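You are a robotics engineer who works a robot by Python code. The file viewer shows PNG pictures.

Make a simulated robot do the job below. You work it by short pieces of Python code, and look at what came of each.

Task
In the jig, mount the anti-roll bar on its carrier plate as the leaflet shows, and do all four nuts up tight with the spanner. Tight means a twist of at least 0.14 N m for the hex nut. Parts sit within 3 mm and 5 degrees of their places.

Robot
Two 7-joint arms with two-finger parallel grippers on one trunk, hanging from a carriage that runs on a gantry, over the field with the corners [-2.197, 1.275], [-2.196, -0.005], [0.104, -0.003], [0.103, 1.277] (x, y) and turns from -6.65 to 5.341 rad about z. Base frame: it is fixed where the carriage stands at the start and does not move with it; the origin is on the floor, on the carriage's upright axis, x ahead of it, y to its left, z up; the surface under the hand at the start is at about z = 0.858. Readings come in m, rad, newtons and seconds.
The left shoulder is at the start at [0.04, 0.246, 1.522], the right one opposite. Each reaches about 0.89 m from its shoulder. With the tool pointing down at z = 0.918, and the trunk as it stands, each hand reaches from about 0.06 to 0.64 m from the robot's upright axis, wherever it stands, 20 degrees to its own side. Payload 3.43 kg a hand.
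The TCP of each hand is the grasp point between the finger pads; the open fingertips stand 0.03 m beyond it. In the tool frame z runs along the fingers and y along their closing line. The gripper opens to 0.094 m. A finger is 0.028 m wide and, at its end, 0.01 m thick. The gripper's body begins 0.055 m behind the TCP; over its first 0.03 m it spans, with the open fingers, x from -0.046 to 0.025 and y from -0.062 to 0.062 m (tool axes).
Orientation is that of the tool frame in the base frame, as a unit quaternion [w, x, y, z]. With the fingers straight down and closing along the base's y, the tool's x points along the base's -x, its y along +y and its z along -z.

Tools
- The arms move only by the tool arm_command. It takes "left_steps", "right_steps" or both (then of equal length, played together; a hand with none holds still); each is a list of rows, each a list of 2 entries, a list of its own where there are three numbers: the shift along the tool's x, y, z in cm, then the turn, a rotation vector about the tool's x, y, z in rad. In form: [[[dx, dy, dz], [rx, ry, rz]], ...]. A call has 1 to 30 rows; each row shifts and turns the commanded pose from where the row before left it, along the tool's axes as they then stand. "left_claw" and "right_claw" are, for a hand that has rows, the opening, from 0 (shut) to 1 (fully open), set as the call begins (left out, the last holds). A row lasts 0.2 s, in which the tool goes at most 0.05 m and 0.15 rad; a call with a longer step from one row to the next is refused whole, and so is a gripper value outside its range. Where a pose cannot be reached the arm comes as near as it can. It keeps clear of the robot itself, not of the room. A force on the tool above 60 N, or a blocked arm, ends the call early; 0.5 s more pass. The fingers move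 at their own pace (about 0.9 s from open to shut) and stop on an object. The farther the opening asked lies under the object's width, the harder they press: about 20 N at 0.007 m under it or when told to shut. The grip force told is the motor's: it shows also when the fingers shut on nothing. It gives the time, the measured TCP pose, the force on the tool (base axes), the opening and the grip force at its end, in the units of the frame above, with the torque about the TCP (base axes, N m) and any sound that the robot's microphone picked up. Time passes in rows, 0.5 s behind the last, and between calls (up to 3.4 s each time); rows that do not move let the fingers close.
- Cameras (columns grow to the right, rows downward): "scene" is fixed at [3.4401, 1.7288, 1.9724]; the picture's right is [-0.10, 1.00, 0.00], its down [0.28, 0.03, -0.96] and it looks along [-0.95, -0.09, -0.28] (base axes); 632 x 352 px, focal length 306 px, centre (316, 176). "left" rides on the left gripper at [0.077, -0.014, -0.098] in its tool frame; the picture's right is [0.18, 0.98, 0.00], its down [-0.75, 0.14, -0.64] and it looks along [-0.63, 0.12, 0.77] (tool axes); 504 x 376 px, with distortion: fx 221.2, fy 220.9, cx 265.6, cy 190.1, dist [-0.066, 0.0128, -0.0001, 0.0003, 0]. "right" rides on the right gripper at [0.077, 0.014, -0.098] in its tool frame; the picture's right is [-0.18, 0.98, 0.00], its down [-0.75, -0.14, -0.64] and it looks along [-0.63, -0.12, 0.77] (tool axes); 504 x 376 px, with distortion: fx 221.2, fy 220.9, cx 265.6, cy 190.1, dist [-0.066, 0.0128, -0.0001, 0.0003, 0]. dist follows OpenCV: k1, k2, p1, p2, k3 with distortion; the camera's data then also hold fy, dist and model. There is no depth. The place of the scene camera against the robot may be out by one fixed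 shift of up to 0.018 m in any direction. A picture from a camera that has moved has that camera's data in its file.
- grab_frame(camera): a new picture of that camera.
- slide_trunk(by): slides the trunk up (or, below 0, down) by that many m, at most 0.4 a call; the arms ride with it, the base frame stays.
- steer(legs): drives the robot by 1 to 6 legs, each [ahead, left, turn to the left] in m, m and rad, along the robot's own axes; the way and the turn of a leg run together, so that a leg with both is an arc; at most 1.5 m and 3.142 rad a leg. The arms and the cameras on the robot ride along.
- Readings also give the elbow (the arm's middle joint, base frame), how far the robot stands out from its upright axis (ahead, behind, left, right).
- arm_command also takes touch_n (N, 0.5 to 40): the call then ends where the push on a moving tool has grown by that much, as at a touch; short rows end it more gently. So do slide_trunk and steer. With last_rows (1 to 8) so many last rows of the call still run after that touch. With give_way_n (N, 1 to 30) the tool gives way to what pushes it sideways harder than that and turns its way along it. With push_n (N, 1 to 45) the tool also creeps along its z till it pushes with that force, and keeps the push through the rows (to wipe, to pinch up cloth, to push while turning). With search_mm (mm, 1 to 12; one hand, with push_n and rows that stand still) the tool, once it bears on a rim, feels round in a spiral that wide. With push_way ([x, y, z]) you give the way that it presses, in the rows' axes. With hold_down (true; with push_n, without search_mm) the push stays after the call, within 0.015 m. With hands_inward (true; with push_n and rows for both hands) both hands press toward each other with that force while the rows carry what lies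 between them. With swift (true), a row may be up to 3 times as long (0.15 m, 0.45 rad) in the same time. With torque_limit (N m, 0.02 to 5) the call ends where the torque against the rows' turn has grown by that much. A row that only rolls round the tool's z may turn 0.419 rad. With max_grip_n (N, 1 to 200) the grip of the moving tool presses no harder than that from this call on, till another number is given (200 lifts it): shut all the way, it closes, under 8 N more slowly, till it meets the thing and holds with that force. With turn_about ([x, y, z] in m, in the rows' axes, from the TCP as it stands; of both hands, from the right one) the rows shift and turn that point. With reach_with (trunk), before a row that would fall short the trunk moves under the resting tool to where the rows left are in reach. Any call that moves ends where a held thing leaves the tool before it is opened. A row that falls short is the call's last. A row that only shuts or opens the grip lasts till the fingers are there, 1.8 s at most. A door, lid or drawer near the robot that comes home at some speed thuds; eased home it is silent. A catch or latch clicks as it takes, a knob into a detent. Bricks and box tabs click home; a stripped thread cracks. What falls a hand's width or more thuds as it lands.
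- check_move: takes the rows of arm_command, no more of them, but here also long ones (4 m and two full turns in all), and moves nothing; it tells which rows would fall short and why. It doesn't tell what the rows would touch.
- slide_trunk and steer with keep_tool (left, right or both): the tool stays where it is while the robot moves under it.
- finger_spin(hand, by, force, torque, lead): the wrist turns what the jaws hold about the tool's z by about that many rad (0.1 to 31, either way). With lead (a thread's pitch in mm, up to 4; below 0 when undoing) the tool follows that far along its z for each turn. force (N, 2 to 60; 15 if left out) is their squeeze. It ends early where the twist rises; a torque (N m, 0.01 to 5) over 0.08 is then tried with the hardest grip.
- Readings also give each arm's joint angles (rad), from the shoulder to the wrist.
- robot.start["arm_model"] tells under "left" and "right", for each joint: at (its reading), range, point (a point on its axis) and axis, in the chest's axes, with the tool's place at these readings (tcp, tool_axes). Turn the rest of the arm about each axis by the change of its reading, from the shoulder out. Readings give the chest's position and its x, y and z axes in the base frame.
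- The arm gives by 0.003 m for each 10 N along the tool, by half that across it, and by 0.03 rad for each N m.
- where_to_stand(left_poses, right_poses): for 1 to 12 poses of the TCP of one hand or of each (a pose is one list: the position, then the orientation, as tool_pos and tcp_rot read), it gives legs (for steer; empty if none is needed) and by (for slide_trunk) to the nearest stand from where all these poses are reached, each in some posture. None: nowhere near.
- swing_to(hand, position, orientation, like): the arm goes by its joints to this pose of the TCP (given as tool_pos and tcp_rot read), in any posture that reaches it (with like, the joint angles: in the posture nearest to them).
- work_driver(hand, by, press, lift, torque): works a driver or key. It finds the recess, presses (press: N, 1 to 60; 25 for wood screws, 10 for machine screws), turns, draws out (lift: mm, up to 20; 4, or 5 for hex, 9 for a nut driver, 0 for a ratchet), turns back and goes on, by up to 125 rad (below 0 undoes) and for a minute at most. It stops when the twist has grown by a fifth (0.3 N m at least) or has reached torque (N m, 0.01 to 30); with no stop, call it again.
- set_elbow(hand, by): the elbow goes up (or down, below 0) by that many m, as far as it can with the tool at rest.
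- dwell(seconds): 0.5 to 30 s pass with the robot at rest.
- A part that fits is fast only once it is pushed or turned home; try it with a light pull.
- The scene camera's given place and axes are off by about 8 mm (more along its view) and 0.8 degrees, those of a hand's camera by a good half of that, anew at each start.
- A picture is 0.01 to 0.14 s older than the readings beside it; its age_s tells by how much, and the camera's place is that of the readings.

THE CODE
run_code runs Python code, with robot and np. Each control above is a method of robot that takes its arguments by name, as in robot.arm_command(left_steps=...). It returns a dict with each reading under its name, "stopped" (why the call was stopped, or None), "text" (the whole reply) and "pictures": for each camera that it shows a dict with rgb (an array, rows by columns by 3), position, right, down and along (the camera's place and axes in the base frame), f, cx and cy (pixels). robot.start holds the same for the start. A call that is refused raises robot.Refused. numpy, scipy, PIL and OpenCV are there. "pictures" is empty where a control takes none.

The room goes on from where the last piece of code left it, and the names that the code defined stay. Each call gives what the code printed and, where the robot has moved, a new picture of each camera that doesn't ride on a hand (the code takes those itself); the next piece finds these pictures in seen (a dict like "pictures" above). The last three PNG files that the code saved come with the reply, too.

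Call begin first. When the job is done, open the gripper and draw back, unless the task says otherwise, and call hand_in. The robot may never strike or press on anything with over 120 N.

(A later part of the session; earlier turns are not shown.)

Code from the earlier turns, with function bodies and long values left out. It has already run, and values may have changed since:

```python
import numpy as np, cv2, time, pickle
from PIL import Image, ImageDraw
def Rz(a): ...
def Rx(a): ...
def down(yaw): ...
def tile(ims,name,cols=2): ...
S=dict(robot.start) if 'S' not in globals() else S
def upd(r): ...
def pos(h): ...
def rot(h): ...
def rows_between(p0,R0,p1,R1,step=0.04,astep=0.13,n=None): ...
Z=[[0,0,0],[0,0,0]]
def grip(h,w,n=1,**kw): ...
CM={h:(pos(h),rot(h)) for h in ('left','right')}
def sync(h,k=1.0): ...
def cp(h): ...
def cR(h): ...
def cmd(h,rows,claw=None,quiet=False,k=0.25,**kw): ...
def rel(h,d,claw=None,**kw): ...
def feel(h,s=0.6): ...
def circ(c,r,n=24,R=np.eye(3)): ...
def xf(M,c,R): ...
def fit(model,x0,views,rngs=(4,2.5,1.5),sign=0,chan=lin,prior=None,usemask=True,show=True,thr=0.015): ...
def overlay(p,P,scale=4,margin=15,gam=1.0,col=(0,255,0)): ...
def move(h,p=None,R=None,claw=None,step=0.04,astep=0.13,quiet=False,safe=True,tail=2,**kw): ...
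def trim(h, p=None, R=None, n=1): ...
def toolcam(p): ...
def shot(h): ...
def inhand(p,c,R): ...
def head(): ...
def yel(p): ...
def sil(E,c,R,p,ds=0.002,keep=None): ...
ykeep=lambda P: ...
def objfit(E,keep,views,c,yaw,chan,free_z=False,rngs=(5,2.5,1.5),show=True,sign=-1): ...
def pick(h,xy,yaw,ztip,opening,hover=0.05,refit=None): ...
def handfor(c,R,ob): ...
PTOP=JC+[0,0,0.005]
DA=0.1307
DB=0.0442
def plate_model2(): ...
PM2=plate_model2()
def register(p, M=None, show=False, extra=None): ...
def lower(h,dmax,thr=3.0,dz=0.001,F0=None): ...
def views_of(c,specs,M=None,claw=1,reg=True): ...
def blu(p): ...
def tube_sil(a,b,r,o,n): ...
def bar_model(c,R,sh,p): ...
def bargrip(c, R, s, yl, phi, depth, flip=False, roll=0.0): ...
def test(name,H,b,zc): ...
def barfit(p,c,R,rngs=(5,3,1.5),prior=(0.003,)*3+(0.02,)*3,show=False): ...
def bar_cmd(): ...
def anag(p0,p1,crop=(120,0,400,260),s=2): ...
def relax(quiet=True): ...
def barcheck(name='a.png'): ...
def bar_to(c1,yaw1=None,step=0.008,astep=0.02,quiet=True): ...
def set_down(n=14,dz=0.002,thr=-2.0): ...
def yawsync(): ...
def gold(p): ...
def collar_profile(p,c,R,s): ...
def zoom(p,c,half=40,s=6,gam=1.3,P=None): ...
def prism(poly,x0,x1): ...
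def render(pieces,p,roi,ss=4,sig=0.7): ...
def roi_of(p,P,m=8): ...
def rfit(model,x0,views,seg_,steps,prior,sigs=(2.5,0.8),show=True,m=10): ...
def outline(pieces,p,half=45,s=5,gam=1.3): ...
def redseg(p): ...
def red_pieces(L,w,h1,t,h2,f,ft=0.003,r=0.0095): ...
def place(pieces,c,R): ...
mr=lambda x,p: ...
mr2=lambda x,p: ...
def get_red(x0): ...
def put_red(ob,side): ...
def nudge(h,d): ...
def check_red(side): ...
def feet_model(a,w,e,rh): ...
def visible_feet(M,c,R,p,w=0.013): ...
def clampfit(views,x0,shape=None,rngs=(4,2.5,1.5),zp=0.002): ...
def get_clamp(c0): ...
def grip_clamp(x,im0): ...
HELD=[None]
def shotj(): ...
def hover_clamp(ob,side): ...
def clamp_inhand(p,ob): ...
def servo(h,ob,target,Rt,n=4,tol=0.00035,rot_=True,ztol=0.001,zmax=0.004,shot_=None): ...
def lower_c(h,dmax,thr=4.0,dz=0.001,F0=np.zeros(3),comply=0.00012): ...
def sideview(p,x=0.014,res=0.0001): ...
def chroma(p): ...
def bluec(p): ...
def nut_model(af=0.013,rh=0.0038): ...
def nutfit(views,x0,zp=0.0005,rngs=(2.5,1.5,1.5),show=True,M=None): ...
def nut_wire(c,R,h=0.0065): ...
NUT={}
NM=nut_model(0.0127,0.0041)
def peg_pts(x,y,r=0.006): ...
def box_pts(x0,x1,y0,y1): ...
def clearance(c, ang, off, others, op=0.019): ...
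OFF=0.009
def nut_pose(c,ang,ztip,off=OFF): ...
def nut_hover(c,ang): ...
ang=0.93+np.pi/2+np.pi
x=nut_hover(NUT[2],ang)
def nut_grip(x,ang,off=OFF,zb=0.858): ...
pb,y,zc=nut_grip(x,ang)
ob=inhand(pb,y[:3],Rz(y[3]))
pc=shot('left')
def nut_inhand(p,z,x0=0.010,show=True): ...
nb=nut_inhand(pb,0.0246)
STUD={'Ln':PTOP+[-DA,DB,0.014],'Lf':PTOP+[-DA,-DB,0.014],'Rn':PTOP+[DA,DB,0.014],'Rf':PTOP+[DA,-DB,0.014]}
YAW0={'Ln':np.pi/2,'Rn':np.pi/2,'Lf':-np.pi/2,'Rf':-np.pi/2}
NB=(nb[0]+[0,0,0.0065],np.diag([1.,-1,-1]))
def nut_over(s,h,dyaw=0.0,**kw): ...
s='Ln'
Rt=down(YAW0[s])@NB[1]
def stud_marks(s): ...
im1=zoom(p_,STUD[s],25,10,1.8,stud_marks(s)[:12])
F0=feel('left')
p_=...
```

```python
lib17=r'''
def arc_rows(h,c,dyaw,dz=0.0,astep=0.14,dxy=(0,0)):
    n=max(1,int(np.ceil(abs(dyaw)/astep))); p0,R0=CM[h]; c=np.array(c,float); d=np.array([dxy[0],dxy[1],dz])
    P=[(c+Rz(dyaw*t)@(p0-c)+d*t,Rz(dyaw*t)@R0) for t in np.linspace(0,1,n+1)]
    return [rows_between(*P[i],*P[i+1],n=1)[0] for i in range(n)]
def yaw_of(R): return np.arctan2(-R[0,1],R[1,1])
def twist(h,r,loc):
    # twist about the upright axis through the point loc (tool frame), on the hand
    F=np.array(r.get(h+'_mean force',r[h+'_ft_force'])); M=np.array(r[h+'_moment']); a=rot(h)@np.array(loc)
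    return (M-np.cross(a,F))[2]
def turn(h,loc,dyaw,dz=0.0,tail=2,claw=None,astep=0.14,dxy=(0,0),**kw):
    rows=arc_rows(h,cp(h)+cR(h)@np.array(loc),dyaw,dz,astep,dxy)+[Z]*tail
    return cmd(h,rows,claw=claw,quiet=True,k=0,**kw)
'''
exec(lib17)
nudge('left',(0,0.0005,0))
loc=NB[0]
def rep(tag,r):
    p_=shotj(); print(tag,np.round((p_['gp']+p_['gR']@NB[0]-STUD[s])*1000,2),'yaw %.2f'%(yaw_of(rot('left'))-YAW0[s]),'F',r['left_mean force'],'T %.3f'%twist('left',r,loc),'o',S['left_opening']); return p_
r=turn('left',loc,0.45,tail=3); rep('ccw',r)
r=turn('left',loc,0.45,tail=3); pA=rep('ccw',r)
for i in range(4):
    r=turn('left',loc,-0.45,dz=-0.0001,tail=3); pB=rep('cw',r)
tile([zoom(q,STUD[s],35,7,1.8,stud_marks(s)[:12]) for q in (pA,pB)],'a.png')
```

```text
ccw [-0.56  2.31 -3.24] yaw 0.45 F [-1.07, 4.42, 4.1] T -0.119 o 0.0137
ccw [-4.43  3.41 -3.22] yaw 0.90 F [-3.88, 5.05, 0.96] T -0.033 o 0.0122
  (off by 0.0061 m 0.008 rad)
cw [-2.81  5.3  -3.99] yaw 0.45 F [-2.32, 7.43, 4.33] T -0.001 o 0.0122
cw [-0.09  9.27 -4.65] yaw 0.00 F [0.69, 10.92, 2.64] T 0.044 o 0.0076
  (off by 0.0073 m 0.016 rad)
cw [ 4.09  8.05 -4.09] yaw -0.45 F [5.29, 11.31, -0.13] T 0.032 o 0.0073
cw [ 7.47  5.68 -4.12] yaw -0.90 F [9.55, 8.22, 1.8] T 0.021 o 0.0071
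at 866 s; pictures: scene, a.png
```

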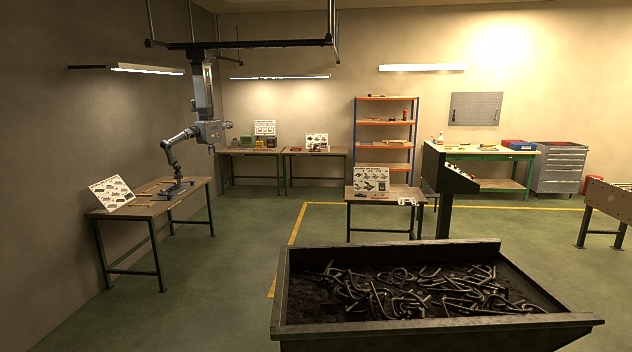

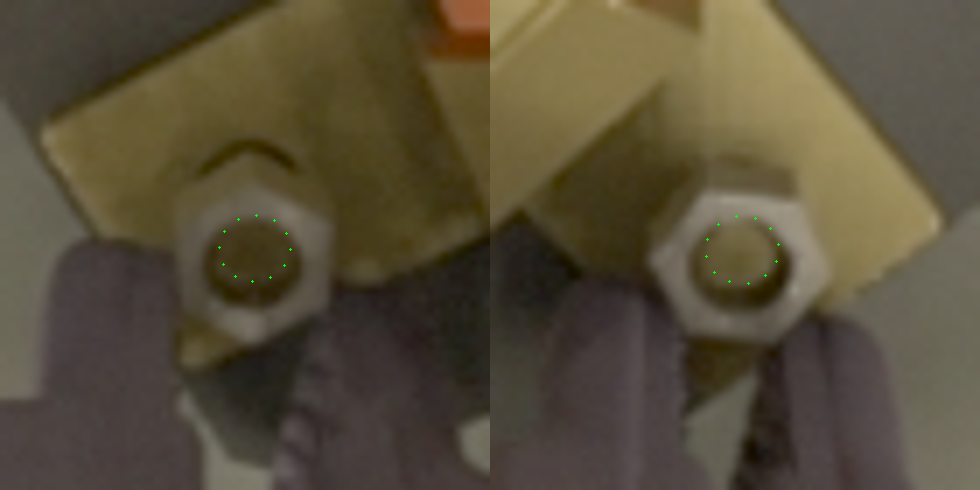

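```python
import inspect
import dis,io
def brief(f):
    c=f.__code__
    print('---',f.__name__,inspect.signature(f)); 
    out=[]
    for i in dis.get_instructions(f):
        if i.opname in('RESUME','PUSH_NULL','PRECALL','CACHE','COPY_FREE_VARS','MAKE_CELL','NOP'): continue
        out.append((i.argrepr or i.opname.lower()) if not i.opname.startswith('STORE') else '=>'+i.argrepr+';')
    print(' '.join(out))
for f in [cmd,sync,turn,arc_rows,twist,grip,servo]: brief(f)
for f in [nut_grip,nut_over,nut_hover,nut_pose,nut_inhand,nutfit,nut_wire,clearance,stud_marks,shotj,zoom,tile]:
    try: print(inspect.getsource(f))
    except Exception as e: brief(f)
```

```text
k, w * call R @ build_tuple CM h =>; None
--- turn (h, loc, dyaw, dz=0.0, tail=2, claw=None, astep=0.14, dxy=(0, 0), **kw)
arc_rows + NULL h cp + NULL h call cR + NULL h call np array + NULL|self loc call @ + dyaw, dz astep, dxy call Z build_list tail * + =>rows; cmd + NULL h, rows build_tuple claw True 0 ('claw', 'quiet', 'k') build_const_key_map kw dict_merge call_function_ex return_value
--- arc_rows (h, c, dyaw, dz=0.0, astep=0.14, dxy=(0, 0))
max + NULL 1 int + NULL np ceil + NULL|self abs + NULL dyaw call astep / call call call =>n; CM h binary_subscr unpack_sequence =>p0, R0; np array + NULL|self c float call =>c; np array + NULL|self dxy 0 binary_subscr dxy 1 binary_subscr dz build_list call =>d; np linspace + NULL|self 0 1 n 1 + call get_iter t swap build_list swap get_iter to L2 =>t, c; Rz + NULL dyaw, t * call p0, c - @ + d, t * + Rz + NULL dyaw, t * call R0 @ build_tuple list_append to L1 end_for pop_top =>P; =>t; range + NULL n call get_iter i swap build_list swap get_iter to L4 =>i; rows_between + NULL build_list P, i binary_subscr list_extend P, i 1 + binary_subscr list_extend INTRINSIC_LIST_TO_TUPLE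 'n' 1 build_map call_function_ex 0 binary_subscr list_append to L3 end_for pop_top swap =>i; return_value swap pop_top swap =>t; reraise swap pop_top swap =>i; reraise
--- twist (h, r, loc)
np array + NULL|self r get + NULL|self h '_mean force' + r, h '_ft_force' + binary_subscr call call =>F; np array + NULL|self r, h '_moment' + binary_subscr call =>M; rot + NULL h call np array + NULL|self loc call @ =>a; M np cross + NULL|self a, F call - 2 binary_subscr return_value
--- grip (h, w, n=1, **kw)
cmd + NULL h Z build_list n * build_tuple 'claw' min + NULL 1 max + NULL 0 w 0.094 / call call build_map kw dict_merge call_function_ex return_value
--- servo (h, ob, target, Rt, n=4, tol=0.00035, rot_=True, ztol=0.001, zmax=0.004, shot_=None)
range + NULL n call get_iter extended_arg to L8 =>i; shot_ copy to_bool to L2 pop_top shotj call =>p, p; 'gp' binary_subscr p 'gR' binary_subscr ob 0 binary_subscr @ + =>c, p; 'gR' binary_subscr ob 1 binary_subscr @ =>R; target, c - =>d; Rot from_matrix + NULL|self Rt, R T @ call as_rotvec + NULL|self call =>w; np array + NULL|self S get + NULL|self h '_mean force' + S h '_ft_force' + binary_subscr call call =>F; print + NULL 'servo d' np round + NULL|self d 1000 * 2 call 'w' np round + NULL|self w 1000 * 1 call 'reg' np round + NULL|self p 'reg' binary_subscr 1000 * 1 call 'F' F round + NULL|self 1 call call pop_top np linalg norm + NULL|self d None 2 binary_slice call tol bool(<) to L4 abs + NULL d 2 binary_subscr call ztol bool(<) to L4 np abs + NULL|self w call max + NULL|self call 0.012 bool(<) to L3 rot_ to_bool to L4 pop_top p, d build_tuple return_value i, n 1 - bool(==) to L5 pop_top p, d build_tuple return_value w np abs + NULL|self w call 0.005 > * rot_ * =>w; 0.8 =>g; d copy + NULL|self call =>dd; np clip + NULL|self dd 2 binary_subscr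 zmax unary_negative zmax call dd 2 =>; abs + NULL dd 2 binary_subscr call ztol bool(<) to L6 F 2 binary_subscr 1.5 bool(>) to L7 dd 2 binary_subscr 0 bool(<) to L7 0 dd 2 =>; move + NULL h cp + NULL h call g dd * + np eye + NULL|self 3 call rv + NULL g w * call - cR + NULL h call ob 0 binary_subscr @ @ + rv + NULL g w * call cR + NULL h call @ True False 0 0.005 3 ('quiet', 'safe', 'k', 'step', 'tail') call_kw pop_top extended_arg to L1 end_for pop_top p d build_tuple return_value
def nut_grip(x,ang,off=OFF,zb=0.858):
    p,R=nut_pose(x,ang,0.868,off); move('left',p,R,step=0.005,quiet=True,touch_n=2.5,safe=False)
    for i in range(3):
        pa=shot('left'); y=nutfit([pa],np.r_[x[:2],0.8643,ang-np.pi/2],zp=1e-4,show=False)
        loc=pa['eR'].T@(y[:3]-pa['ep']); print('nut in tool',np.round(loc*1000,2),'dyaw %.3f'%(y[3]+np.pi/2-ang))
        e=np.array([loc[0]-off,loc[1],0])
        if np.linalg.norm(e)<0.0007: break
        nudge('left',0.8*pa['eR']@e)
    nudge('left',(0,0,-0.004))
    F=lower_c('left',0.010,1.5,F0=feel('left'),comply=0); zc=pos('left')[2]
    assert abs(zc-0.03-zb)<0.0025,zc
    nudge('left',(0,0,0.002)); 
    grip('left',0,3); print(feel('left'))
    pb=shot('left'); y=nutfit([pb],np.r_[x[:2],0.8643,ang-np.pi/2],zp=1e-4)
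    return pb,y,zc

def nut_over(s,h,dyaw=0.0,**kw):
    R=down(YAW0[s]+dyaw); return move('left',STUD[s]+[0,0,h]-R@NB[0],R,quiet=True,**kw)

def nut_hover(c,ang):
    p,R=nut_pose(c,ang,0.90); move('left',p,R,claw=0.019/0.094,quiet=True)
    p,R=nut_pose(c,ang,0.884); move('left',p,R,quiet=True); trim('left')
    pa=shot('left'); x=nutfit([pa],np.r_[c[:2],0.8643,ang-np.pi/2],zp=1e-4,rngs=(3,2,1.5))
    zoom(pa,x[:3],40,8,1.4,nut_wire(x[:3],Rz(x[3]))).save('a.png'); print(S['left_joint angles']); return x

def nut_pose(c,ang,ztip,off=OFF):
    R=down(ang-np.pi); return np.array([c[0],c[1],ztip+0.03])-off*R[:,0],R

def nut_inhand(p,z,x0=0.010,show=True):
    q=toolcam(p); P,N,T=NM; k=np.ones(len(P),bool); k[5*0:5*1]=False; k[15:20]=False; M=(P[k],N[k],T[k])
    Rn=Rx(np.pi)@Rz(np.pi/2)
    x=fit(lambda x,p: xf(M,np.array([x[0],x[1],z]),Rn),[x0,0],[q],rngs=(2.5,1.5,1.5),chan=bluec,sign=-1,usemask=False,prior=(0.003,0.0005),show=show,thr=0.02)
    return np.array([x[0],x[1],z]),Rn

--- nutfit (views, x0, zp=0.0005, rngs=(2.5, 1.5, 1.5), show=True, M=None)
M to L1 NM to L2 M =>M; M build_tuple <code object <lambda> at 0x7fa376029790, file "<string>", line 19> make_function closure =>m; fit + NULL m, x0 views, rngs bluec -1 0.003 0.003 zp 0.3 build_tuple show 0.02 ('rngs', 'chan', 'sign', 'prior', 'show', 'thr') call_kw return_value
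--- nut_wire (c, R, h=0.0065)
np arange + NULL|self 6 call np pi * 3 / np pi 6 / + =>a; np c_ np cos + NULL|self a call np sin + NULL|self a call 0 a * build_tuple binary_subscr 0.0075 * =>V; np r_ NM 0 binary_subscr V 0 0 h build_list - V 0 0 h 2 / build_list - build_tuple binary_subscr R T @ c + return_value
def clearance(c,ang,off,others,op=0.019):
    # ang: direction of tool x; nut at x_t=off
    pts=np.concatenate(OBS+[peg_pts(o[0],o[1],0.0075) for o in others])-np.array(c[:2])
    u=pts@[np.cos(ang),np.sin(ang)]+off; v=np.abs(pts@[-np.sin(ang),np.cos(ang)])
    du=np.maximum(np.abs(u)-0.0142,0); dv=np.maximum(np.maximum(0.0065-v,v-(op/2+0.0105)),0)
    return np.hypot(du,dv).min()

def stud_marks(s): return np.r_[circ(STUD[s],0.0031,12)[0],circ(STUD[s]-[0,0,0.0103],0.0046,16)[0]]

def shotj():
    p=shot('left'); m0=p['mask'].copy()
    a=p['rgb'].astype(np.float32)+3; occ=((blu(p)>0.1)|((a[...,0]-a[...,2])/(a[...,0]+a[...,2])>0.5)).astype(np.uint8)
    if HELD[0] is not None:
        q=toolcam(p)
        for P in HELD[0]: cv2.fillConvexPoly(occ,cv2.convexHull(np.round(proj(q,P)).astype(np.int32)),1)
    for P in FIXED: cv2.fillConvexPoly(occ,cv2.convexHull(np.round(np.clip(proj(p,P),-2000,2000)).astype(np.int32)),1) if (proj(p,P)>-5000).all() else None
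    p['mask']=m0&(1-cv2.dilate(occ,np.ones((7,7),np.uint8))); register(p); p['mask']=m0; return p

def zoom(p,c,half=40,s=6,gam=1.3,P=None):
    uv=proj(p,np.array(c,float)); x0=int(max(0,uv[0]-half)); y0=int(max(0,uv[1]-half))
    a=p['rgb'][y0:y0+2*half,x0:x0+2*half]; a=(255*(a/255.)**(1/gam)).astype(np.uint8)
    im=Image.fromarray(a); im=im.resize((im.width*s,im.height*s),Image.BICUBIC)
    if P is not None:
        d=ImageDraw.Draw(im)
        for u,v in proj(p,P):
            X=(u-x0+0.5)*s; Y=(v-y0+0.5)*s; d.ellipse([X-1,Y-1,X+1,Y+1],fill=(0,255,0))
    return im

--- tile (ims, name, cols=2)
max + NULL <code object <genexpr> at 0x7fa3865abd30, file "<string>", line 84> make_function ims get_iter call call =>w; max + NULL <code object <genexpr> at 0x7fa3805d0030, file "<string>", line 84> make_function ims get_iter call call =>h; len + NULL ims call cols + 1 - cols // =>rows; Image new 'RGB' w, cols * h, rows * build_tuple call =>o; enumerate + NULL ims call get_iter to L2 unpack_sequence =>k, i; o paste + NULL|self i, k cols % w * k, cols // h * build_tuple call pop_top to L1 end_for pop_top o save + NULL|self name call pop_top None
at 866 s; pictures: none, as the robot has not moved
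```

```python
r=grip('left',0.019,3,quiet=True); print(feel('left'),pos('left'),cp('left'),S['left_opening'])
HELD[0]=None
nudge('left',(0,0,0.006)); r=nudge('left',(0,0,0.006)); print(r['left_mean force'],pos('left'))
p=shotj(); 
g=dict(p)
print(p.keys())
x=nutfit([p],np.r_[STUD['Ln'][:2],0.9005,0.0],zp=0.003)
print(x, p['reg'])
zoom(p,STUD['Ln'],40,10,1.4).save('a.png'); zoom(p,STUD['Ln'],40,10,1.4,nut_wire(x[:3],Rz(x[3]))).save('b.png')
Image.fromarray(p['rgb']).save('c.png')
```

```text
[ 0.09  0.13 -0.29] [ 0.2401 -0.2124  0.9246] [ 0.2365 -0.212   0.9246] 0.0189
  (off by 0.0096 m 0.024 rad)
[-0.56, -0.01, -0.26] [ 0.2304 -0.2172  0.9372]
dict_keys(['position', 'right', 'down', 'along', 'f', 'cx', 'cy', 'fy', 'dist', 'model', 'age_s', 'rgb', 'cam', 'tp', 'tR', 'cp', 'cR', 'open', 'q', 'id', 'raw', 'ep', 'eR', 'mask', 'b', 'l', 'gp', 'gR', 'reg'])
fit [ 0.2224 -0.2247  0.9033  0.3302] n [48] med 0.16
[ 0.2224 -0.2247  0.9033  0.3302] [-0.0003 -0.0007 -0.0009  0.0006 -0.0018  0.0036]
at 871 s; pictures: scene, a.png, b.png, c.png
```

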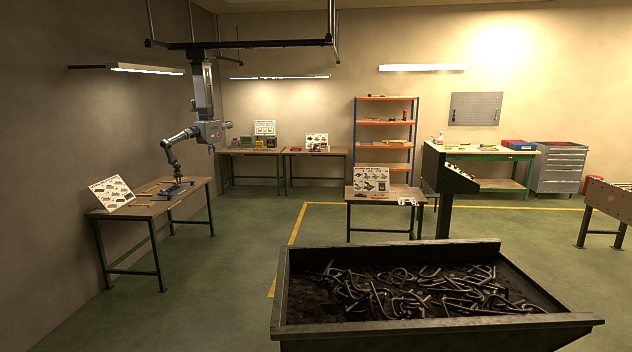

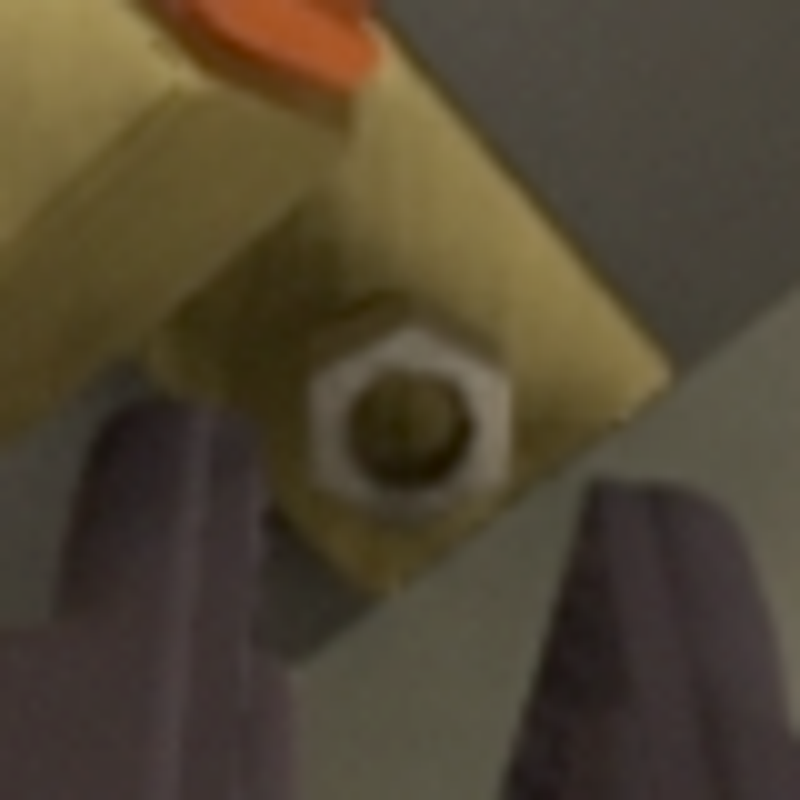

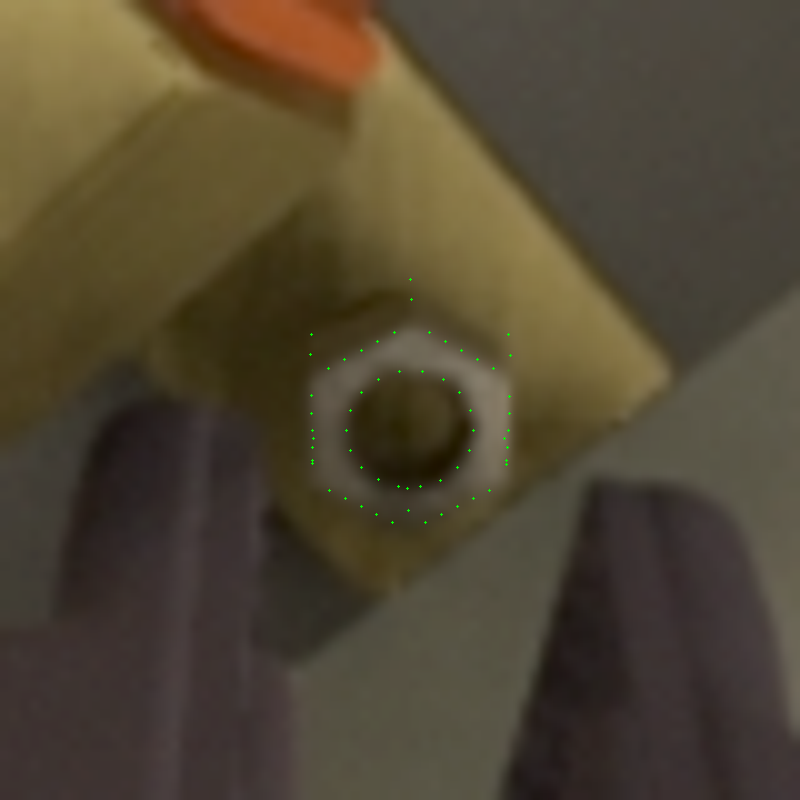

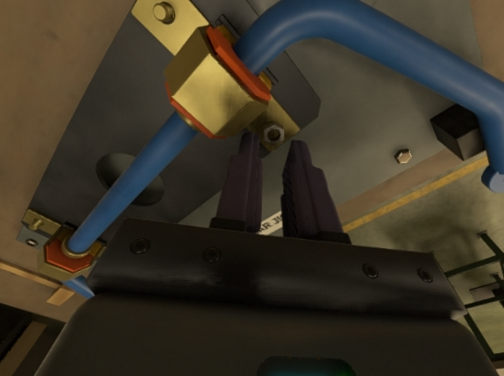

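```python
for f in [cmd,sync,move,trim,upd]: brief(f)
print(cp('left'),pos('left'),yaw_of(cR('left')) if True else '', S['left_joint angles'])
```

```text
--- cmd (h, rows, claw=None, quiet=False, k=0.25, **kw)
h '_steps' + rows build_map =>a; claw to L1 float + NULL claw call a, h '_claw' + =>; a update + NULL|self kw call pop_top upd + NULL robot arm_command () build_map a dict_merge call_function_ex call =>r; apply_rows + NULL build_list CM h binary_subscr list_extend rows list_append kw get + NULL|self 'turn_about' call list_append INTRINSIC_LIST_TO_TUPLE call_function_ex CM h =>; np linalg norm + NULL|self pos + NULL h call CM h binary_subscr 0 binary_subscr - call =>dev; np linalg norm + NULL|self Rot from_matrix + NULL|self rot + NULL h call CM h binary_subscr 1 binary_subscr T @ call as_rotvec + NULL|self call call =>adev; dev 0.006 bool(>) to L2 adev 0.04 bool(>) to L3 sync + NULL h call pop_top print + NULL '  (off by %.4f m %.3f rad)' dev, adev build_tuple % call pop_top to L8 r get + NULL|self 'stopped' call to_bool to L4 'push_n' kw contains_op to L4 'give_way_n' kw contains_op to L7 CM h binary_subscr unpack_sequence =>p, R; pos + NULL h call adev 0.015 bool(<) to L5 R to L6 rot + NULL h call build_tuple CM h =>; to L8 sync + NULL h, k call pop_top quiet to_bool to L9 r get + NULL|self 'stopped' call to_bool to L10 brief + NULL h, r call pop_top r return_value
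--- sync (h, k=1.0)
CM h binary_subscr unpack_sequence =>p, R; Rot from_matrix + NULL|self rot + NULL h call R T @ call as_rotvec + NULL|self call =>w; p, k pos + NULL h call p - * + rv + NULL k, w * call R @ build_tuple CM h =>; None
--- move (h, p=None, R=None, claw=None, step=0.04, astep=0.13, quiet=False, safe=True, tail=2, **kw)
p to L1 cp + NULL h call to L2 np array + NULL|self p float call =>p, R; to L3 cR + NULL h call to L4 R =>R; rows_between + NULL cp + NULL h call cR + NULL h call p, R step, astep call =>rows; safe to_bool to L8 np linalg norm + NULL|self p cp + NULL h call - call 0.03 bool(>) to L5 np linalg norm + NULL|self R cR + NULL h call - call 0.2 bool(>) to L8 robot check_move () build_map h '_steps' + len + NULL rows call 30 bool(<=) to L6 rows to L7 rows_between + NULL cp + NULL h call cR + NULL h call p, R 30 ('n',) call_kw build_map dict_merge call_function_ex 'text' binary_subscr =>t; 'every row is in reach' t contains_op to L8 RuntimeError + NULL t call raise_varargs rows Z build_list tail * + =>rows; rows to_bool to L13 dict + NULL kw call =>kk; len + NULL rows call 30 bool(>) to L10 0 kk 'k' =>; cmd + NULL h, rows None 30 binary_slice claw, quiet copy to_bool to L11 pop_top len + NULL rows call 30 > build_tuple build_map kk dict_merge call_function_ex =>r, rows; 30 None binary_slice =>rows; r get + NULL|self 'stopped' call to_bool to L12 r return_value rows to_bool to L13 to L9 r return_value
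--- trim (h, p=None, R=None, n=1)
p to L1 cp + NULL h call to L2 np array + NULL|self p float call =>p, R; to L3 cR + NULL h call to L4 R =>R; range + NULL n call get_iter to L6 =>i; sync + NULL h 0.5 call pop_top move + NULL h, p R True False ('quiet', 'safe') call_kw pop_top to L5 end_for pop_top print + NULL 'trim' err + NULL h, p R call call pop_top None
--- upd (r)
r items + NULL|self call get_iter to L3 unpack_sequence =>k, v; k ('pictures',) contains_op to L2 to L1 v S k =>; to L1 end_for pop_top r return_value
[ 0.2299 -0.2185  0.9393] [ 0.2304 -0.2172  0.9372] 0.6662451480035779 [0.667, 1.361, -1.791, 2.032, -0.543, -0.586, -1.873]
at 871 s; pictures: none, as the robot has not moved
```

```python
h='left'
def pose_at(s,al,off,ztip):
    R=down(YAW0[s]+al); return np.r_[STUD[s][:2],ztip+0.03]-off*R[:,0],R
def servo_at(s,al,off,ztip,n=5,tol=0.0004,ztol=0.0008):
    p,R=pose_at(s,al,off,ztip)
    return servo('left',(np.array([off,0,0.03]),np.eye(3)),np.r_[STUD[s][:2],ztip],R,n=n,tol=tol,ztol=ztol)
sync(h,1.0)
r=turn(h,[0.0105,0,0.03],0.6,tail=3); print(pos(h),cp(h),r['left_mean force'])
r=turn(h,[0.0105,0,0.03],1.901-yaw_of(cR(h)),tail=3); print(pos(h),cp(h),r['left_mean force'])
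p,d=servo_at('Ln',0.33,0.005,0.906)
x=nutfit([p],np.r_[STUD['Ln'][:2],0.9011,0.33],zp=0.003); print(x)
zoom(p,STUD['Ln'],40,10,1.4,nut_wire(x[:3],Rz(x[3]))).save('b.png')
print(S['left_joint angles'])
```

```text
[ 0.2268 -0.2137  0.9387] [ 0.2252 -0.2139  0.9372] [-0.05, -0.08, 0.06]
[ 0.22   -0.2139  0.9367] [ 0.2187 -0.2143  0.9372] [0.02, 0.23, -0.06]
servo d [ 2.68 -5.89 -1.34] w [-6.7 11.3  1. ] reg [ 0.7 -1.  -0.3 -0.4 -1.4  3.7] F [ 0.   0.2 -0.1]
servo d [ 0.28 -0.79 -0.33] w [-8.   3.1  2.2] reg [-0.8 -1.5 -0.  -1.3 -0.6  3.8] F [ 0.1  0.2 -0.4]
servo d [ 0.07  0.05 -0.29] w [2.1 4.4 2.6] reg [ 0.  -0.9 -0.4 -1.1 -0.7  4.8] F [ 0.3 -0.2  0. ]
fit [ 0.2238 -0.2246  0.9042  0.3428] n [41] med 0.09
[ 0.2238 -0.2246  0.9042  0.3428]
[0.562, 1.339, -1.656, 2.021, -0.586, -0.59, -0.63]
at 876 s; pictures: scene, b.png
```

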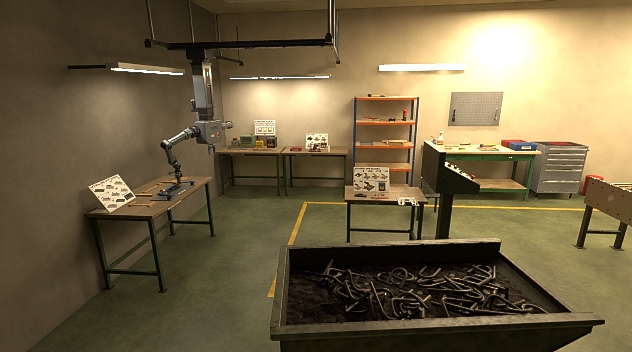

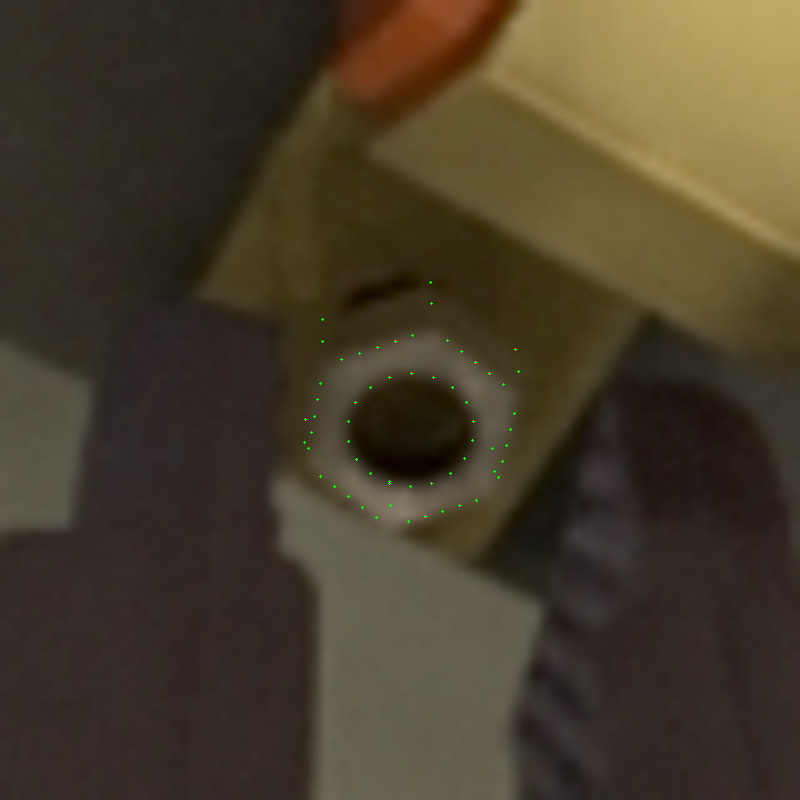

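```python
F0=feel(h)
F=lower_c(h,0.014,2.0,dz=0.002,F0=F0,comply=0)
p,d=servo_at('Ln',0.33,0.005,0.8912)
print(pos(h),cp(h))
r=grip(h,0,2,quiet=True,max_grip_n=20); print(S['left_opening'],S['left_grip_force'],feel(h),pos(h),cp(h))
for i in range(4):
    r=nudge(h,(0,0,0.0007)); print(r['left_mean force'],pos(h),cp(h),S['left_opening'])
    if r['left_mean force'][2]<-3: break
p=shotj(); x=nutfit([p],np.r_[STUD['Ln'][:2],0.9011,0.33],zp=0.003); print(x)
zoom(p,STUD['Ln'],40,10,1.4,nut_wire(x[:3],Rz(x[3]))).save('b.png')
```

```text
lowered 7 steps; z 0.9231 F [-0.15  0.3  -0.08]
servo d [-1.17  0.14 -2.01] w [3.4 3.1 1.1] reg [-0.4 -1.4  0.2 -0.1 -2.   3.2] F [ 0.2  0.  -0. ]
servo d [ 0.94  0.23 -0.88] w [2.2 4.7 2.5] reg [ 0.1 -1.8 -0.7 -0.1 -0.7  3.9] F [ 0.  -0.2  0.2]
servo d [-0.03  0.23 -0.  ] w [1.9 4.  1.8] reg [-0.9 -1.8 -0.4 -0.2 -0.7  4.3] F [ 0.   0.1 -0.1]
[ 0.2203 -0.2202  0.9205] [ 0.2212 -0.219   0.9198]
0.0123 20.0 [ 1.06  0.18 -0.19] [ 0.222  -0.2209  0.9187] [ 0.2214 -0.2194  0.9195]
[1.9, -1.53, -0.23] [ 0.2219 -0.2209  0.9187] [ 0.2214 -0.2194  0.9202] 0.0123
[2.09, -1.55, -0.28] [ 0.2219 -0.2209  0.9187] [ 0.2214 -0.2194  0.9209] 0.0123
[1.03, -0.89, -2.84] [ 0.222  -0.2209  0.9188] [ 0.2214 -0.2194  0.9216] 0.0123
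[1.37, -1.4, -6.25] [ 0.222  -0.2209  0.9188] [ 0.2214 -0.2194  0.9223] 0.0123
fit [ 0.2234 -0.2242  0.9029  0.3717] n [12] med 0.05
[ 0.2234 -0.2242  0.9029  0.3717]
at 890 s; pictures: scene, b.png
```

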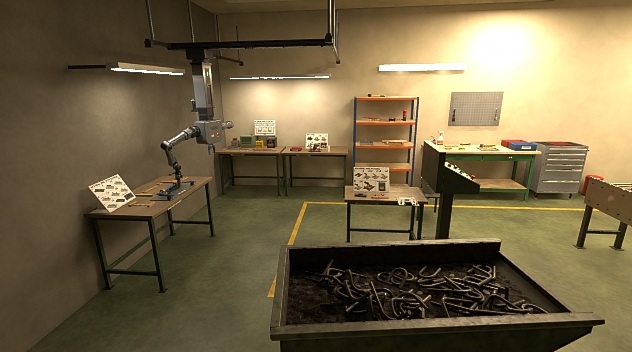

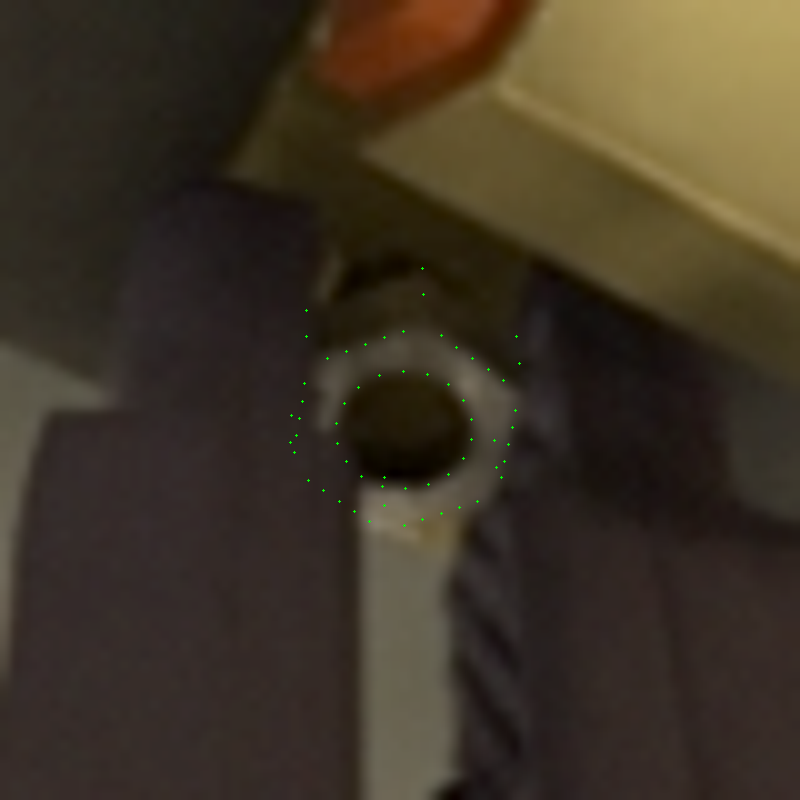

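```python
r=nudge(h,(0,0,-0.0018)); print(r['left_mean force'])
loc=np.array([0.005,0,0.025])
def show(r,tag=''):
    c=pos(h)+rot(h)@loc
    print(tag,'al %.3f'%(yaw_of(rot(h))-YAW0[s]),'F',np.round(r.get('left_mean force',r['left_ft_force']),1),'tw %.3f'%twist(h,r,loc),'M',r['left_moment'],'op',r['left_opening'],'c',np.round((c-STUD[s])*1000,1),'cc',np.round((cp(h)+cR(h)@loc-STUD[s])*1000,1),r.get('stopped') or '')
for i in range(6):
    r=turn(h,loc,-0.14,dz=-0.00003,tail=3); show(r)
    if np.linalg.norm(r['left_mean force'])>12 or abs(r['left_opening']-0.0123)>0.0008: break
p=shotj(); x=nutfit([p],np.r_[STUD['Ln'][:2],0.9011,yaw_of(rot(h))-np.pi/2],zp=0.003); print(x)
zoom(p,STUD['Ln'],40,10,1.4,nut_wire(x[:3],Rz(x[3]))).save('b.png')
```

```text
[1.42, -1.73, 0.05]
 al 0.195 F [-0.6 -0.6  0.6] tw -0.017 M [-0.01, 0.03, -0.02] op 0.0123 c [ 0.9 -1.3 -3.4] cc [ 0.2 -0.6 -3.3] 
 al 0.054 F [-1.4 -2.   0.2] tw -0.002 M [-0.05, 0.02, -0.01] op 0.0123 c [ 0.8 -0.8 -3.4] cc [ 0.2 -0.6 -3.3] 
 al -0.088 F [-1.2 -2.6 -0.3] tw -0.005 M [0.0, 0.01, -0.01] op 0.0123 c [ 1.4  0.6 -4. ] cc [ 0.2 -0.6 -3.4] 
 al -0.224 F [-1.  -2.2  0.1] tw 0.003 M [-0.01, 0.02, 0.0] op 0.0123 c [ 0.9 -1.2 -2.8] cc [ 0.2 -0.6 -3.4] 
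 al -0.367 F [-1.2 -2.8  0.3] tw -0.009 M [0.02, 0.03, -0.01] op 0.0123 c [-0.8 -0.7 -4.8] cc [ 0.2 -0.6 -3.4] 
 al -0.500 F [-1.1 -3.6  0.2] tw 0.006 M [-0.01, 0.01, 0.01] op 0.0123 c [ 0.8 -1.  -3.9] cc [ 0.2 -0.6 -3.4] 
fit [ 0.2227 -0.2249  0.9028 -0.5124] n [6] med 0.06
[ 0.2227 -0.2249  0.9028 -0.5124]
at 896 s; pictures: scene, b.png
```

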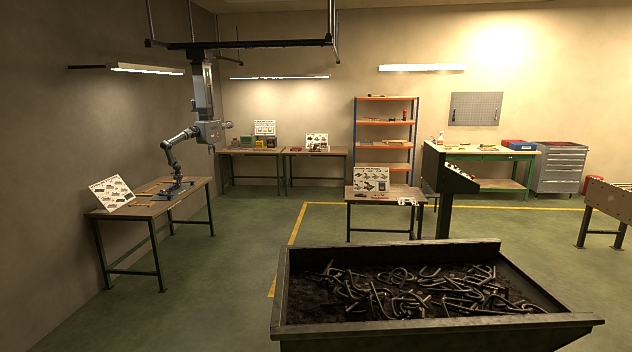

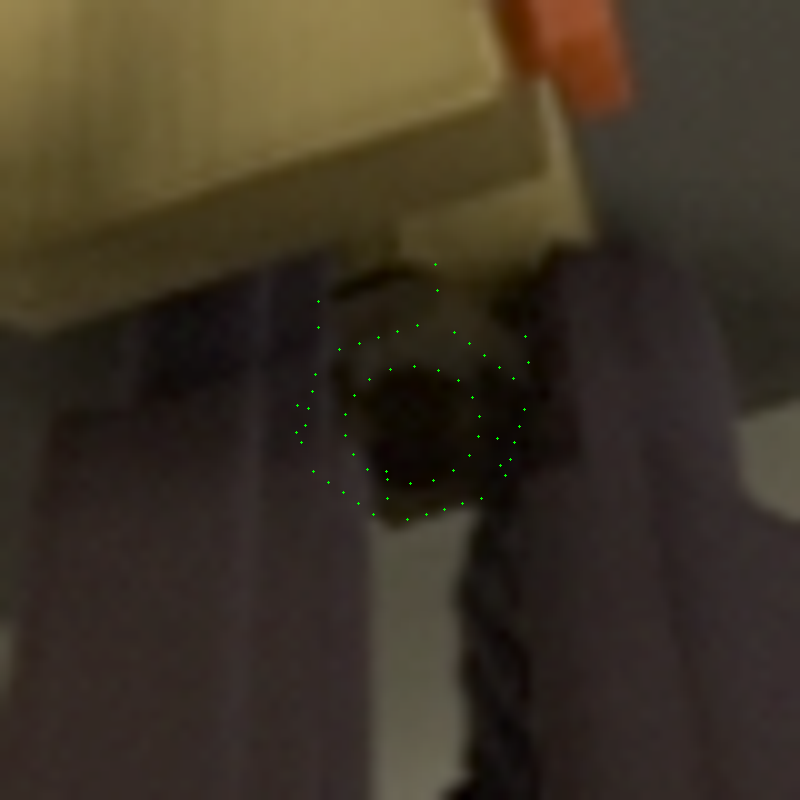

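```python
TURNED={'Ln':0.84}
def stroke(amp=np.pi/3,tl=0.07,verbose=True):
    r=grip(h,0.019,1,quiet=True,k=0)
    assert r['left_opening']>0.0175,r['left_opening']
    r=turn(h,loc,amp,tail=2); Fb=np.array(r['left_mean force'])
    if np.linalg.norm(Fb)>3: show(r,'BACK touch'); return 'touch'
    r=grip(h,0,1,quiet=True,k=0); r=cmd(h,[Z,Z],quiet=True,k=0); F1=np.array(r['left_mean force']); o1=r['left_opening']
    if abs(o1-0.0123)>0.0007 or np.linalg.norm(F1)>12: show(r,'GRIP odd'); return 'grip'
    y0=yaw_of(rot(h))
    r=turn(h,loc,-amp,tail=3,torque_limit=tl); F2=np.array(r.get('left_mean force',r['left_ft_force']))
    TURNED[s]+=(y0-yaw_of(rot(h)))
    if verbose: show(r,'%.2f turns F1 %s'%(TURNED[s]/2/np.pi,F1.round(1)))
    if r.get('stopped') or abs(twist(h,r,loc))>0.06 or abs(r['left_opening']-0.0123)>0.0007: return 'stop'
    Fm=(F1+F2)/2
    if np.linalg.norm(Fm[:2])>2.0: 
        d=np.r_[np.clip(Fm[:2]*0.0001,-0.0005,0.0005),0]; cmd(h,rows_between(cp(h),cR(h),cp(h)+d,cR(h),n=1),quiet=True,k=0)
    return None
for i in range(5):
    res=stroke()
    if res: print(res); break
```

```text
0.30 turns F1 [-0.1  0.2 -0. ] al -0.505 F [ 1.4 -0.2 -0.3] tw 0.003 M [-0.01, -0.03, 0.01] op 0.0127 c [ 1.6  0.  -4.5] cc [ 0.2 -0.6 -3.4] 
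0.47 turns F1 [ 0.6  0.3 -0.3] al -0.509 F [ 1.2 -0.9  0.2] tw 0.013 M [0.02, -0.06, 0.02] op 0.0125 c [ 1.9 -0.6 -4.2] cc [ 0.2 -0.6 -3.4] 
0.63 turns F1 [ 0.5  0.4 -0.4] al -0.503 F [ 1.2 -1.1 -0.2] tw -0.018 M [0.02, -0.01, -0.01] op 0.0123 c [-0.1 -0.8 -4.3] cc [ 0.2 -0.6 -3.4] 
0.80 turns F1 [ 0.8 -0.6 -0.3] al -0.507 F [2.1 1.  0.1] tw 0.013 M [0.01, -0.05, 0.02] op 0.0128 c [ 0.9 -0.1 -2.6] cc [ 0.2 -0.6 -3.4] 
0.97 turns F1 [0.2 0.1 0.1] al -0.507 F [1.6 0.5 0.1] tw -0.026 M [0.01, 0.0, -0.02] op 0.0122 c [ 0.7  0.7 -2.8] cc [ 0.2 -0.6 -3.4]
at 929 s; pictures: scene
```

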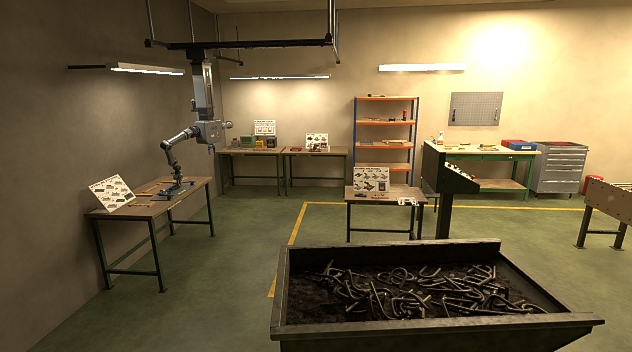

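```python
def stroke(amp=np.pi/3,tl=0.07,verbose=True):
    r=grip(h,0.019,1,quiet=True,k=0)
    assert r['left_opening']>0.017,r['left_opening']
    r=turn(h,loc,amp,tail=2); Fb=np.array(r['left_mean force'])
    if np.linalg.norm(Fb)>3: show(r,'BACK touch'); return 'touch'
    r=grip(h,0,1,quiet=True,k=0); r=cmd(h,[Z,Z],quiet=True,k=0); F1=np.array(r['left_mean force']); o1=r['left_opening']
    if abs(o1-0.0124)>0.001 or np.linalg.norm(F1)>12: show(r,'GRIP odd'); return 'grip'
    y0=yaw_of(rot(h))
    r=turn(h,loc,-amp,tail=3,torque_limit=tl); F2=np.array(r.get('left_mean force',r['left_ft_force']))
    TURNED[s]+=(y0-yaw_of(rot(h))+np.pi)%(2*np.pi)-np.pi
    if verbose: show(r,'%.2f F1 %s'%(TURNED[s]/2/np.pi,F1.round(1)))
    if r.get('stopped') or abs(twist(h,r,loc))>0.06 or abs(r['left_opening']-0.0124)>0.001: return 'stop'
    Fm=(F1+F2)/2
    if np.linalg.norm(Fm[:2])>2.0: 
        d=np.r_[np.clip(Fm[:2]*0.0001,-0.0005,0.0005),0]; cmd(h,rows_between(cp(h),cR(h),cp(h)+d,cR(h),n=1),quiet=True,k=0)
    return None
for i in range(14):
    res=stroke()
    if res: print(res); break
p=shotj(); zoom(p,STUD['Ln'],40,10,1.8).save('b.png')
```

```text
1.14 F1 [ 0.  -0.5 -0.5] al -0.509 F [ 0.2 -0.8  0.3] tw -0.063 M [0.03, 0.0, -0.06] op 0.0121 c [ 0.8 -0.1 -3.1] cc [ 0.2 -0.6 -3.4] 
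stop
at 936 s; pictures: scene, b.png
```

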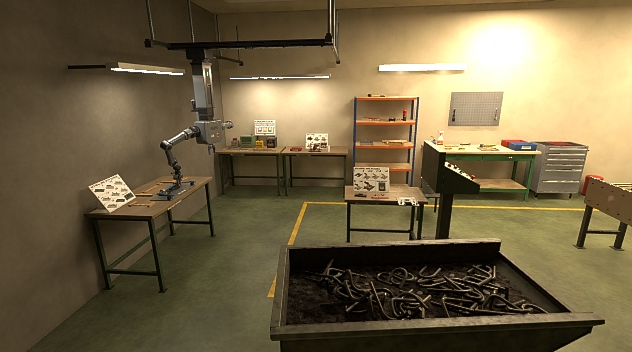

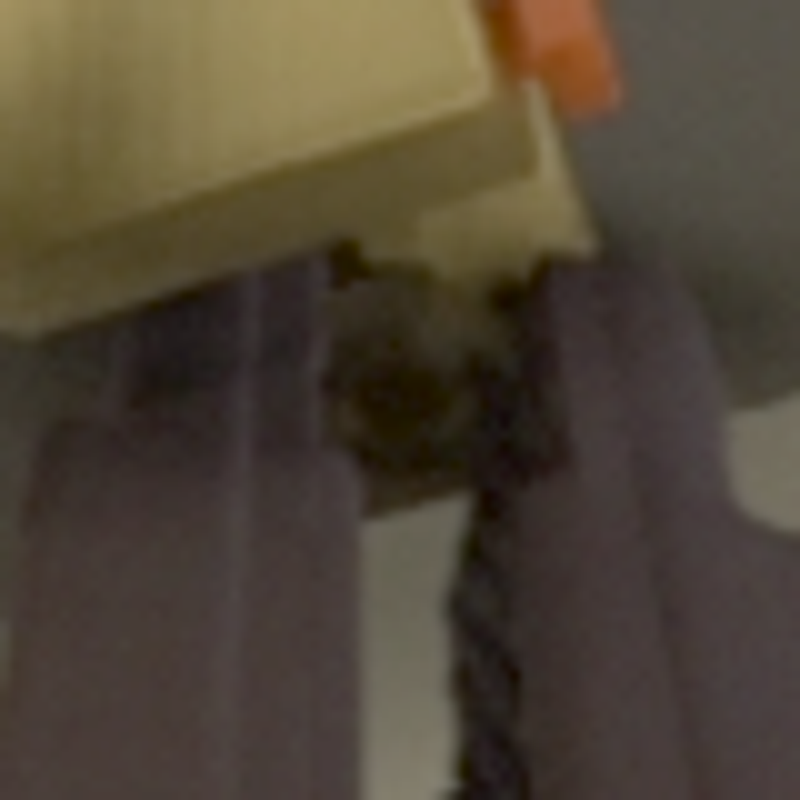

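```python
def stroke(amp=np.pi/3,tl=0.07,verbose=True):
    r=grip(h,0.019,1,quiet=True,k=0)
    assert r['left_opening']>0.017,r['left_opening']
    r=turn(h,loc,amp,tail=2); Fb=np.array(r['left_mean force'])
    if np.linalg.norm(Fb)>3: show(r,'BACK touch'); return 'touch'
    r=grip(h,0,1,quiet=True,k=0); r=cmd(h,[Z,Z],quiet=True,k=0); F1=np.array(r['left_mean force']); o1=r['left_opening']
    if abs(o1-0.0124)>0.001 or np.linalg.norm(F1)>12: show(r,'GRIP odd'); return 'grip'
    y0=yaw_of(rot(h))
    r=turn(h,loc,-amp,tail=3,torque_limit=tl); F2=np.array(r.get('left_mean force',r['left_ft_force']))
    TURNED[s]+=(y0-yaw_of(rot(h))+np.pi)%(2*np.pi)-np.pi
    if verbose: show(r,'%.2f F1 %s'%(TURNED[s]/2/np.pi,F1.round(1)))
    if r.get('stopped') or twist(h,r,loc)>0.08 or abs(r['left_opening']-0.0124)>0.001: return 'stop'
    Fm=(F1+F2)/2
    if np.linalg.norm(Fm[:2])>2.0: 
        d=np.r_[np.clip(Fm[:2]*0.0001,-0.0005,0.0005),0]; cmd(h,rows_between(cp(h),cR(h),cp(h)+d,cR(h),n=1),quiet=True,k=0)
    return None
for i in range(14):
    res=stroke()
    if res: print(res); break
p=shotj(); zoom(p,STUD['Ln'],40,10,1.8).save('b.png')
```

```text
1.30 F1 [0.1 0.  0.1] al -0.507 F [-0.1  0.2  3.1] tw -0.009 M [-0.01, 0.03, -0.01] op 0.0122 c [-0.  -0.8 -3. ] cc [ 0.2 -0.6 -3.4] 
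1.47 F1 [0.4 0.1 0.1] al -0.503 F [ 1.1 -0.4 -0.1] tw -0.046 M [0.0, 0.06, -0.04] op 0.0125 c [ 1.9 -0.2 -3.9] cc [ 0.2 -0.6 -3.4] 
1.64 F1 [-0.  -0.1  0.1] al -0.512 F [ 2.3 -0.6  0.1] tw -0.012 M [0.07, -0.05, 0.0] op 0.0124 c [ 0.4 -1.  -4.1] cc [ 0.2 -0.6 -3.4] 
1.80 F1 [ 1.  1. -0.] al -0.505 F [1.1 0.  0.1] tw -0.035 M [-0.05, -0.01, -0.03] op 0.0124 c [ 0.7 -1.1 -4.1] cc [ 0.2 -0.6 -3.4] 
1.97 F1 [3.1 1.6 0.7] al -0.500 F [ 1.4 -0.2  0.1] tw -0.017 M [0.02, 0.0, -0.01] op 0.0122 c [ 0.7 -1.  -4.2] cc [ 0.2 -0.6 -3.4] 
2.14 F1 [ 1.9  1.4 -0.1] al -0.505 F [1.4 0.5 0.3] tw -0.015 M [0.02, -0.05, -0.01] op 0.0126 c [ 1.1 -1.3 -3. ] cc [ 0.4 -0.5 -3.4] 
2.31 F1 [ 2.4  1.5 -0.3] al -0.509 F [ 3.3 -0.1  0. ] tw 0.025 M [0.05, -0.12, 0.04] op 0.0125 c [ 1.1 -1.  -2.7] cc [ 0.4 -0.5 -3.4] 
2.47 F1 [1.8 0.6 0.4] al -0.510 F [ 2.4  1.7 -0.1] tw 0.023 M [-0.01, 0.0, 0.03] op 0.0125 c [ 1.8 -0.7 -2.7] cc [ 0.7 -0.4 -3.4] 
2.64 F1 [ 0.5  0.5 -0.1] al -0.506 F [ 0.6  0.6 -0.2] tw -0.001 M [-0.01, -0.02, 0.0] op 0.0121 c [ 0.8 -0.  -4.9] cc [ 0.9 -0.3 -3.4] 
2.81 F1 [1.7 2.1 0.2] al -0.509 F [-0.4  0.4  0.8] tw -0.057 M [0.02, 0.03, -0.06] op 0.0122 c [-0.1 -1.3 -2.9] cc [ 0.9 -0.3 -3.4] 
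2.98 F1 [1.5 0.7 0. ] al -0.510 F [ 2.2  0.2 -0.1] tw 0.000 M [-0.04, -0.03, 0.01] op 0.0122 c [-1.1 -2.  -3.4] cc [ 0.9 -0.3 -3.4] 
3.14 F1 [1.7 0.9 0.2] al -0.506 F [ 1.  -0.4 -0.1] tw -0.015 M [0.05, -0.06, -0.01] op 0.0125 c [ 0.3 -1.7 -4. ] cc [ 0.9 -0.3 -3.4] 
3.31 F1 [1.8 1.1 0. ] al -0.510 F [1.4 2.4 0.1] tw 0.029 M [0.03, -0.06, 0.03] op 0.0123 c [ 0.6 -0.4 -4.5] cc [ 0.9 -0.3 -3.4] 
3.48 F1 [2.  1.  0.1] al -0.505 F [-1.3 -0.8  0.2] tw -0.006 M [-0.05, 0.04, -0.01] op 0.0123 c [ 1.  -1.6 -3.7] cc [ 1.1 -0.1 -3.4]
at 1035 s; pictures: scene, b.png
```

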